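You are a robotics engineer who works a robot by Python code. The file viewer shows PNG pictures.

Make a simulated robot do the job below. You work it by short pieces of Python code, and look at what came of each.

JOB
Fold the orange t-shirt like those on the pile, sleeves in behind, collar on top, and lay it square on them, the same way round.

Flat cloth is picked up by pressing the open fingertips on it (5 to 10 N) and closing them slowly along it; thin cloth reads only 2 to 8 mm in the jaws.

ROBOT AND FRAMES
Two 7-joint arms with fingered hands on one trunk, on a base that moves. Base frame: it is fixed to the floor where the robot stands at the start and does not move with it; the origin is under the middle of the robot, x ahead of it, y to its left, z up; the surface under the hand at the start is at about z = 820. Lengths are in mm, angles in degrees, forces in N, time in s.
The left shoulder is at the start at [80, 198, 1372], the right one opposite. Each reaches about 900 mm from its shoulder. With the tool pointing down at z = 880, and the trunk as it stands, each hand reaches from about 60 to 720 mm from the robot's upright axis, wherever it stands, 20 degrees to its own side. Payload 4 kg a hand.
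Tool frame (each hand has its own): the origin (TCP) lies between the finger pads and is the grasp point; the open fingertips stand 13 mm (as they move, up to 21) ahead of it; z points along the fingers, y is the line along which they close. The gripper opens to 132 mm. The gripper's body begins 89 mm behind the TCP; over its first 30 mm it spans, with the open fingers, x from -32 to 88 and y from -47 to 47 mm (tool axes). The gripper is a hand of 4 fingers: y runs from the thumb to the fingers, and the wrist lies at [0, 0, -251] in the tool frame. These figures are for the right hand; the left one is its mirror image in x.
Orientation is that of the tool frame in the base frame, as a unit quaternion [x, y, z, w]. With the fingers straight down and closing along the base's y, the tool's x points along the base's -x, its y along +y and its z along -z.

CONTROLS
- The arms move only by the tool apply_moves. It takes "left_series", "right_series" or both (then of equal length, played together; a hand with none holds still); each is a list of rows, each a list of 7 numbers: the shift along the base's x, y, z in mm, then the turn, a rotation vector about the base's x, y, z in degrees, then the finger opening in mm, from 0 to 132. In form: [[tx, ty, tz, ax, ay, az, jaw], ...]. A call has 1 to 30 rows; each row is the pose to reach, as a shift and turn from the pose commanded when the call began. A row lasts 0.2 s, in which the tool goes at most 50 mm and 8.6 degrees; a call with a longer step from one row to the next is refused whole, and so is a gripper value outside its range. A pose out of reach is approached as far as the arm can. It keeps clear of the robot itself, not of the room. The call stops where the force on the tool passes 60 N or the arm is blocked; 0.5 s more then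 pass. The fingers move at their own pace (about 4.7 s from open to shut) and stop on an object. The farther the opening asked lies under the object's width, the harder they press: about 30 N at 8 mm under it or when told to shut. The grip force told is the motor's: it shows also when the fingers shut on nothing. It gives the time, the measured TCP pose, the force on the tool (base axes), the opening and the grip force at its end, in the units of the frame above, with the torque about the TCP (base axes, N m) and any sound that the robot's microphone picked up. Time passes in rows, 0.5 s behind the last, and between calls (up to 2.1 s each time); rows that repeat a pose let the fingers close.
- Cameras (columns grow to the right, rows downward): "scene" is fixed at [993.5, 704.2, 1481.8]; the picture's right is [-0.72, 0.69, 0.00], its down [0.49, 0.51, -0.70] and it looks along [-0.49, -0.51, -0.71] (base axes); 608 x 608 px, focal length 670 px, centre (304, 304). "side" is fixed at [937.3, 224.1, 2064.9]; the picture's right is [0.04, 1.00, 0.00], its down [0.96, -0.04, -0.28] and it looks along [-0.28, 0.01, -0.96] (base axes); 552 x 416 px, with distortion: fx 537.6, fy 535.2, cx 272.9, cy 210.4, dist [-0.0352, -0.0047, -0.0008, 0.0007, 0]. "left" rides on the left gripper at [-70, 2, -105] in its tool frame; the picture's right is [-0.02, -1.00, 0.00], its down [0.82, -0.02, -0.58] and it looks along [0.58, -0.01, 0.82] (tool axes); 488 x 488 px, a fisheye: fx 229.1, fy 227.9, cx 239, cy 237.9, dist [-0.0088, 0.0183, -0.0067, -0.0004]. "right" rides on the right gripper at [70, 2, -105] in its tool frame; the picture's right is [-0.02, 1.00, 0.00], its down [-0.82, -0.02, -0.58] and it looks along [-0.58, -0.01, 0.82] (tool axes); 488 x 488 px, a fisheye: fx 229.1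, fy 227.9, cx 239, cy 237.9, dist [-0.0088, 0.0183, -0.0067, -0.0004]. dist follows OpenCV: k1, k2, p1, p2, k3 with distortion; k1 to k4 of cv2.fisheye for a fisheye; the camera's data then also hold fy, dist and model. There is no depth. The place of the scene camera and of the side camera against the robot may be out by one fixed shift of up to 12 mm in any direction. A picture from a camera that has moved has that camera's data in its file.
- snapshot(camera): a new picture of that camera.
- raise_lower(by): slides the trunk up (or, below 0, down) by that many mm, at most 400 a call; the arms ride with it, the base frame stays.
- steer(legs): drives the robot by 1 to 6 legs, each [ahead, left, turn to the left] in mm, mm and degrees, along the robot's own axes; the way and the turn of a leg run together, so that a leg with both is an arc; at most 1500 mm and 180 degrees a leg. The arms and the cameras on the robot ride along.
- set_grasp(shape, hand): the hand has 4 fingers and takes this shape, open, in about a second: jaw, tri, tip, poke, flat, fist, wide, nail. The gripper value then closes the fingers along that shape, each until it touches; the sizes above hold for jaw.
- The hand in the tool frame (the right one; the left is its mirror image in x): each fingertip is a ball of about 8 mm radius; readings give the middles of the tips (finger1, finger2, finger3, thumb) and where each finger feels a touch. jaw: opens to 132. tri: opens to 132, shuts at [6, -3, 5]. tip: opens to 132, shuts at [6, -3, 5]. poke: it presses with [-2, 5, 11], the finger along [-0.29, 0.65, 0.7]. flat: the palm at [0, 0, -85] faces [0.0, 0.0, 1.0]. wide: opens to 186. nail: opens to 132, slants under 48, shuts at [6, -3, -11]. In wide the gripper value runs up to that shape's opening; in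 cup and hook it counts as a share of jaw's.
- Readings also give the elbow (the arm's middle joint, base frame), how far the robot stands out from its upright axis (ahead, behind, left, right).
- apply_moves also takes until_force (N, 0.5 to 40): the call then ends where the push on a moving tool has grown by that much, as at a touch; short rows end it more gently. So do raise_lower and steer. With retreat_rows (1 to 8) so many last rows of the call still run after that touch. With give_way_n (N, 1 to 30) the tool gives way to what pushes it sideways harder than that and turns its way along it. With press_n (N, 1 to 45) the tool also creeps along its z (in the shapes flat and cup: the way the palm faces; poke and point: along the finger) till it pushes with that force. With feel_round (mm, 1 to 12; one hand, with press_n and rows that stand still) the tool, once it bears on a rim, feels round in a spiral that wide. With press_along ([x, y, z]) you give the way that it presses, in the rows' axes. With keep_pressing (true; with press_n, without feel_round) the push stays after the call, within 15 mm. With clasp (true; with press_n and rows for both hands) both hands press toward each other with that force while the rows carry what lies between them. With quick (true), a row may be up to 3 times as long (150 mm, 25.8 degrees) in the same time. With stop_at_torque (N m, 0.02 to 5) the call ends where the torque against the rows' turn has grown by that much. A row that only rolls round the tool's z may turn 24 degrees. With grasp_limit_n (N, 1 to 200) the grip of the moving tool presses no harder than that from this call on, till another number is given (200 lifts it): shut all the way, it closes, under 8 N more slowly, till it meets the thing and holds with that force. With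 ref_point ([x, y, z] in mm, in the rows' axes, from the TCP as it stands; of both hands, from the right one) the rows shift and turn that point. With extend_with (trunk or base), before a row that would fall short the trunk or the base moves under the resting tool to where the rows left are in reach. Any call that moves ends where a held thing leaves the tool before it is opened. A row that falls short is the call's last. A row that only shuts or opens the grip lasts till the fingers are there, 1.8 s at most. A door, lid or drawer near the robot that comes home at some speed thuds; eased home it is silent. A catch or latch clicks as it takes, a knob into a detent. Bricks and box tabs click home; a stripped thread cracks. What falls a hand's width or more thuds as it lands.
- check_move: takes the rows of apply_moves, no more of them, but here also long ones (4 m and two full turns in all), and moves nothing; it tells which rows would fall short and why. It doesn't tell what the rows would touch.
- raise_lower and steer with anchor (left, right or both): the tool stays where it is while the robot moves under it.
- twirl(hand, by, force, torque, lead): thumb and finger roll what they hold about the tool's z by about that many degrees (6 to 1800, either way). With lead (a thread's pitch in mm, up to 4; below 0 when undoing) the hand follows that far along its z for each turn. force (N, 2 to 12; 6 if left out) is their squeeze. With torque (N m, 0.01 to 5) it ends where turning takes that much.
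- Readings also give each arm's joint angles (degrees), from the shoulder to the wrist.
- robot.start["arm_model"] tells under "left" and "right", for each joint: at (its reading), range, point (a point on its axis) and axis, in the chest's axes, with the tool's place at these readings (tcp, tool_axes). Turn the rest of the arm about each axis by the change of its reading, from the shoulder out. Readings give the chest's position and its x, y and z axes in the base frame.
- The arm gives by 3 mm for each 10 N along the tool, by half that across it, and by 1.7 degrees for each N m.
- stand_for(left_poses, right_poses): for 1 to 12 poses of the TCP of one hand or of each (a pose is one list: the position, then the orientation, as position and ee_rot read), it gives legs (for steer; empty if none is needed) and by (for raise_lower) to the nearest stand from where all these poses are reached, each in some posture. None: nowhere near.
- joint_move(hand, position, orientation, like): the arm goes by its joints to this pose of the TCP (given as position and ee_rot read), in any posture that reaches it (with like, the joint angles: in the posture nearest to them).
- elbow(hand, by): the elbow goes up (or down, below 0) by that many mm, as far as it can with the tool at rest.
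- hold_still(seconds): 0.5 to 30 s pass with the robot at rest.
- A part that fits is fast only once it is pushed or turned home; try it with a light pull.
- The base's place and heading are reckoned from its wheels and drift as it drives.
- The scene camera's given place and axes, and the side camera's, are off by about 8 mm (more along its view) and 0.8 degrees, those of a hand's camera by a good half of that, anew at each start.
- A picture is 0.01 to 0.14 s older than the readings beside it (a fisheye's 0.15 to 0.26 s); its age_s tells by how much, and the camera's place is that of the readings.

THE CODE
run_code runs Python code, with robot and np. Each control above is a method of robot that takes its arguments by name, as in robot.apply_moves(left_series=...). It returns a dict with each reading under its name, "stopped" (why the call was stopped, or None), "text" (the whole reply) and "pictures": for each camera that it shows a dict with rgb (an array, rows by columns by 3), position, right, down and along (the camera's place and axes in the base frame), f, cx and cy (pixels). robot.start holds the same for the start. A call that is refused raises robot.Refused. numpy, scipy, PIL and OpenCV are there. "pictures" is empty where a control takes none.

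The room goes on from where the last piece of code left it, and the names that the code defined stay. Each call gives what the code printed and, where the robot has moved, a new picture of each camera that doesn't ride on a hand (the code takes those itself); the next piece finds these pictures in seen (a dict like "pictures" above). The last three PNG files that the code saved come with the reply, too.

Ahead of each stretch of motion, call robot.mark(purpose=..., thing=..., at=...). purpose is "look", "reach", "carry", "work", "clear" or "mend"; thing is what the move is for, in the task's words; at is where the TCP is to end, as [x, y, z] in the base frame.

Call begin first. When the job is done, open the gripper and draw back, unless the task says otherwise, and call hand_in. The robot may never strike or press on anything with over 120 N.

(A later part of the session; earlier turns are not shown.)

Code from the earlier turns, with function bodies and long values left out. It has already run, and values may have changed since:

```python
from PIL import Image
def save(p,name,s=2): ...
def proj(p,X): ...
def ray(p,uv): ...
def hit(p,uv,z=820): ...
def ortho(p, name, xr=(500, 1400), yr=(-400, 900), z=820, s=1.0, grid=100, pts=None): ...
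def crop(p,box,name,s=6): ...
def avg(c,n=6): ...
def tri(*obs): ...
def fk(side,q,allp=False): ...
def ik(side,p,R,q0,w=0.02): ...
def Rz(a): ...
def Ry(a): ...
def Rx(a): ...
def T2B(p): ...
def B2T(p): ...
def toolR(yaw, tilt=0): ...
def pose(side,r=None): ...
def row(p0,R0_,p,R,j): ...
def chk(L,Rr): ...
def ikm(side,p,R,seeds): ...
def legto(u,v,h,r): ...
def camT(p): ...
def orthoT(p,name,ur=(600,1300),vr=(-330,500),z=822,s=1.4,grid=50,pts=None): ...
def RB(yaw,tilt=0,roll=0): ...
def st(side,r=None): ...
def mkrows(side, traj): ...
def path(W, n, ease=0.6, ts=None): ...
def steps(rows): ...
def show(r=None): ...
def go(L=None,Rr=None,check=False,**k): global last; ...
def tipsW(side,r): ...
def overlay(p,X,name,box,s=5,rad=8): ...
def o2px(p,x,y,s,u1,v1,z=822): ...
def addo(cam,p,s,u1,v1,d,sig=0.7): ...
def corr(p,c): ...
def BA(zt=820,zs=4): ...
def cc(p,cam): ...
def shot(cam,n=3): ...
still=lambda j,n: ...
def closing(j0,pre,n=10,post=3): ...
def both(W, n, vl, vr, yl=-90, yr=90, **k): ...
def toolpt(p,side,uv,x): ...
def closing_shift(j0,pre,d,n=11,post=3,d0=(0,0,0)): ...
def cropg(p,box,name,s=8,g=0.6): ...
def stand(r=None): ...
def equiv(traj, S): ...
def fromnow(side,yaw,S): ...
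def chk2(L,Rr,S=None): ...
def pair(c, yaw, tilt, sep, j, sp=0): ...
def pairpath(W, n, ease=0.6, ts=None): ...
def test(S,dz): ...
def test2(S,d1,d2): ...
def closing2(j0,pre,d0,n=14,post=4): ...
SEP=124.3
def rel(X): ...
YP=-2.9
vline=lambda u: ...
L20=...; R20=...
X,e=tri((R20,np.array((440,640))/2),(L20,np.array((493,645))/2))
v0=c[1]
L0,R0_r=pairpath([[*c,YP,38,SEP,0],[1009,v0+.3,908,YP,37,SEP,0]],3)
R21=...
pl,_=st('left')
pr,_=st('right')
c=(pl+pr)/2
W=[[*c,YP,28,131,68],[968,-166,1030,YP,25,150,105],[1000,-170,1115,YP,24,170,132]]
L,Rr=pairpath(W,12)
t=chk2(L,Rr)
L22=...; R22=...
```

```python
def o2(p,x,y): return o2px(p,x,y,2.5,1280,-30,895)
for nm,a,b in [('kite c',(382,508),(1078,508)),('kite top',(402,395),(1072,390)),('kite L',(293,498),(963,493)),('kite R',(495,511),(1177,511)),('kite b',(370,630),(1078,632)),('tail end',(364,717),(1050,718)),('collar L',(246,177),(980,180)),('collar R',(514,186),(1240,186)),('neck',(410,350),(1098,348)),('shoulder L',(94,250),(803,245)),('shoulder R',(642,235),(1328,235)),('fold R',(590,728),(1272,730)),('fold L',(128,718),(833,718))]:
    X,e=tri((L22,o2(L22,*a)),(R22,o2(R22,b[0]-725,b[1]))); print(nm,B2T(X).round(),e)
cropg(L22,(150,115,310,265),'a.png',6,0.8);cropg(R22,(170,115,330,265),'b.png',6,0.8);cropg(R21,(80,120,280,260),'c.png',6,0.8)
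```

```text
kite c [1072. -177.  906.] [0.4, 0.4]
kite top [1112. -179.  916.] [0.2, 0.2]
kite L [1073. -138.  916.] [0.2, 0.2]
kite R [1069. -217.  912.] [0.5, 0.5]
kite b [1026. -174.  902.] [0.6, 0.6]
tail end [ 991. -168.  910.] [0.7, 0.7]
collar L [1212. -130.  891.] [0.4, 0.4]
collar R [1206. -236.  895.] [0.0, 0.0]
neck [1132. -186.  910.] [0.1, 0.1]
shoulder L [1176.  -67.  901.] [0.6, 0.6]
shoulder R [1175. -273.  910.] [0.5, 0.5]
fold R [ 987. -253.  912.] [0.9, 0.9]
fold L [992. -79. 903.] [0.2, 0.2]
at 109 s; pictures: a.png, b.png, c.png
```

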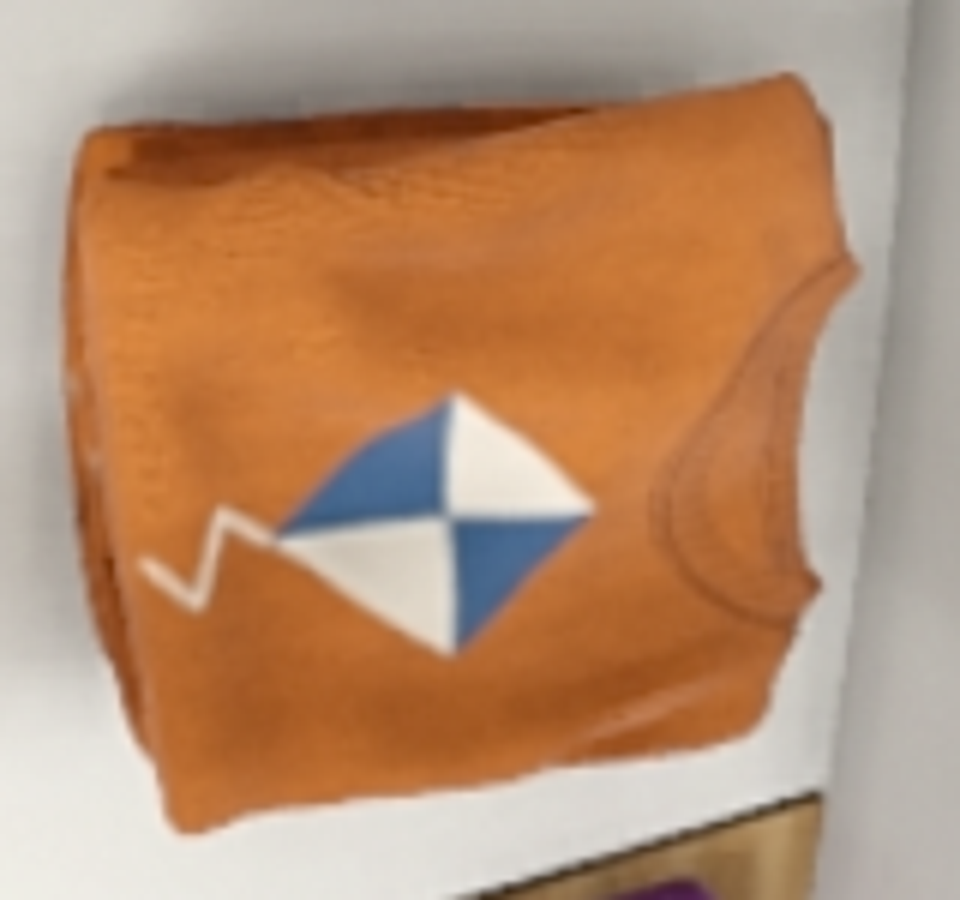

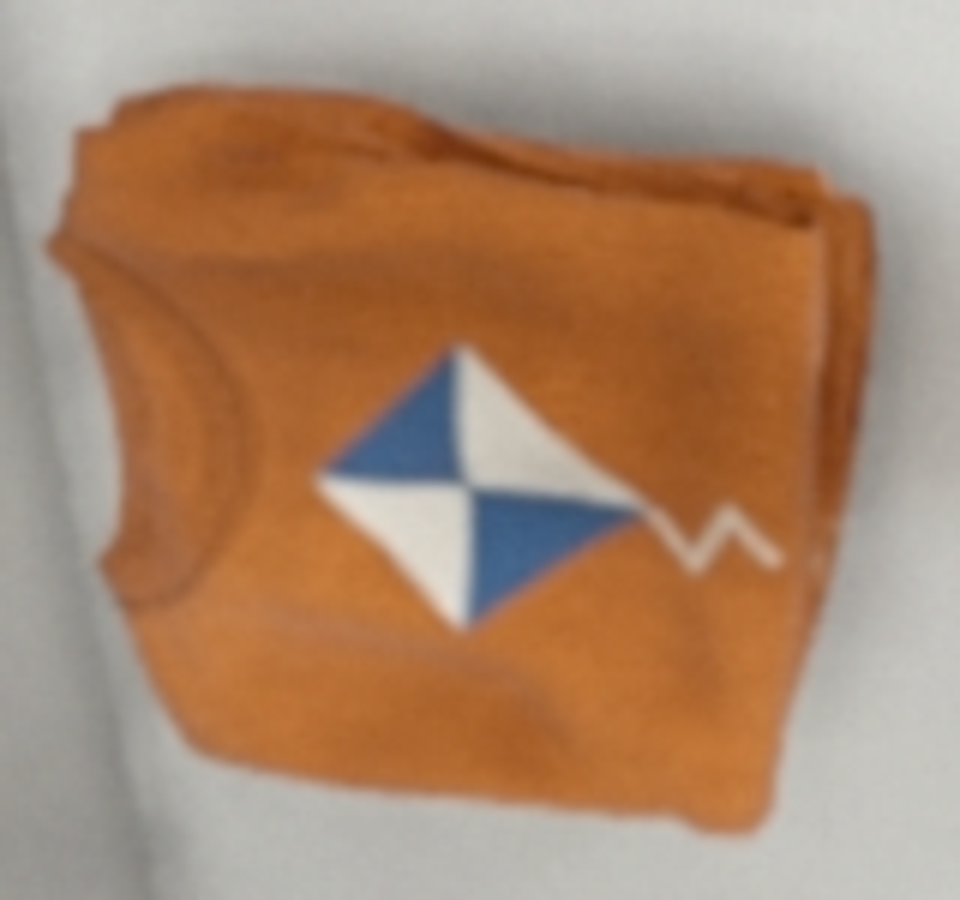

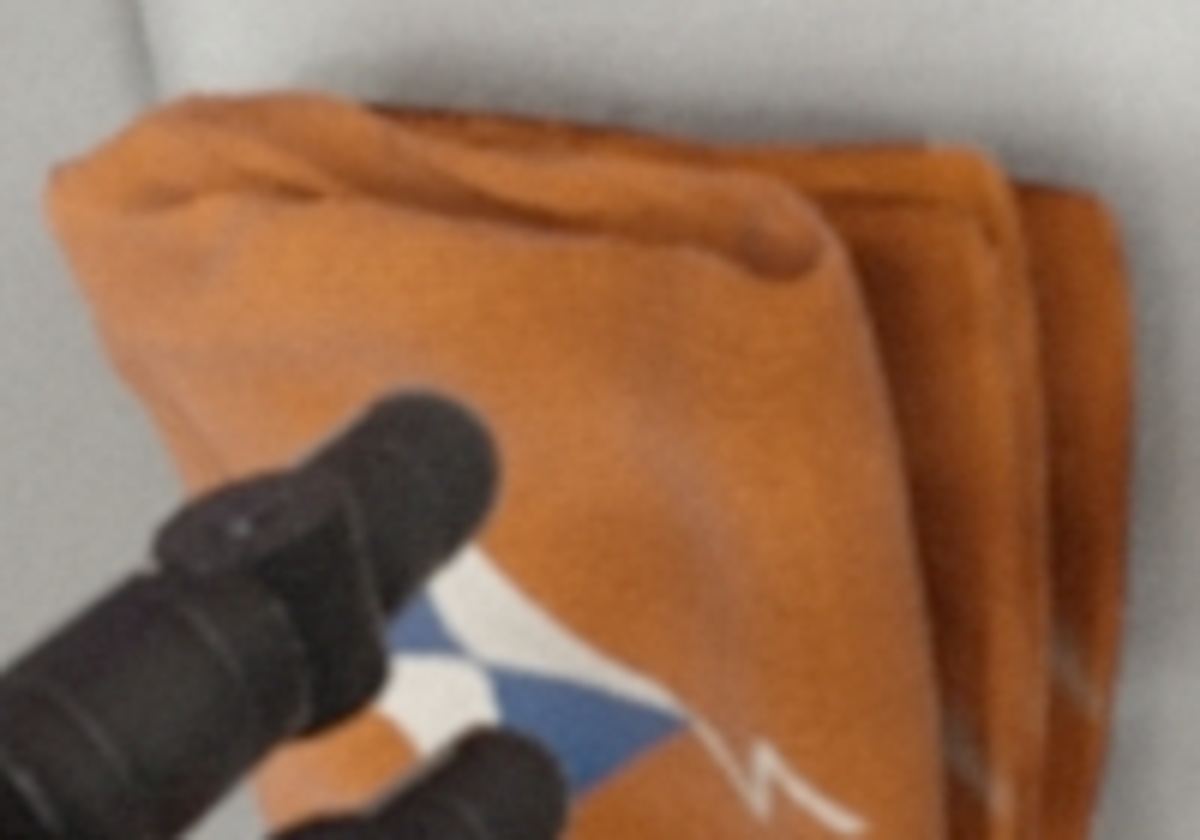

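Request:
hand_in()

```text
Handed in.
```

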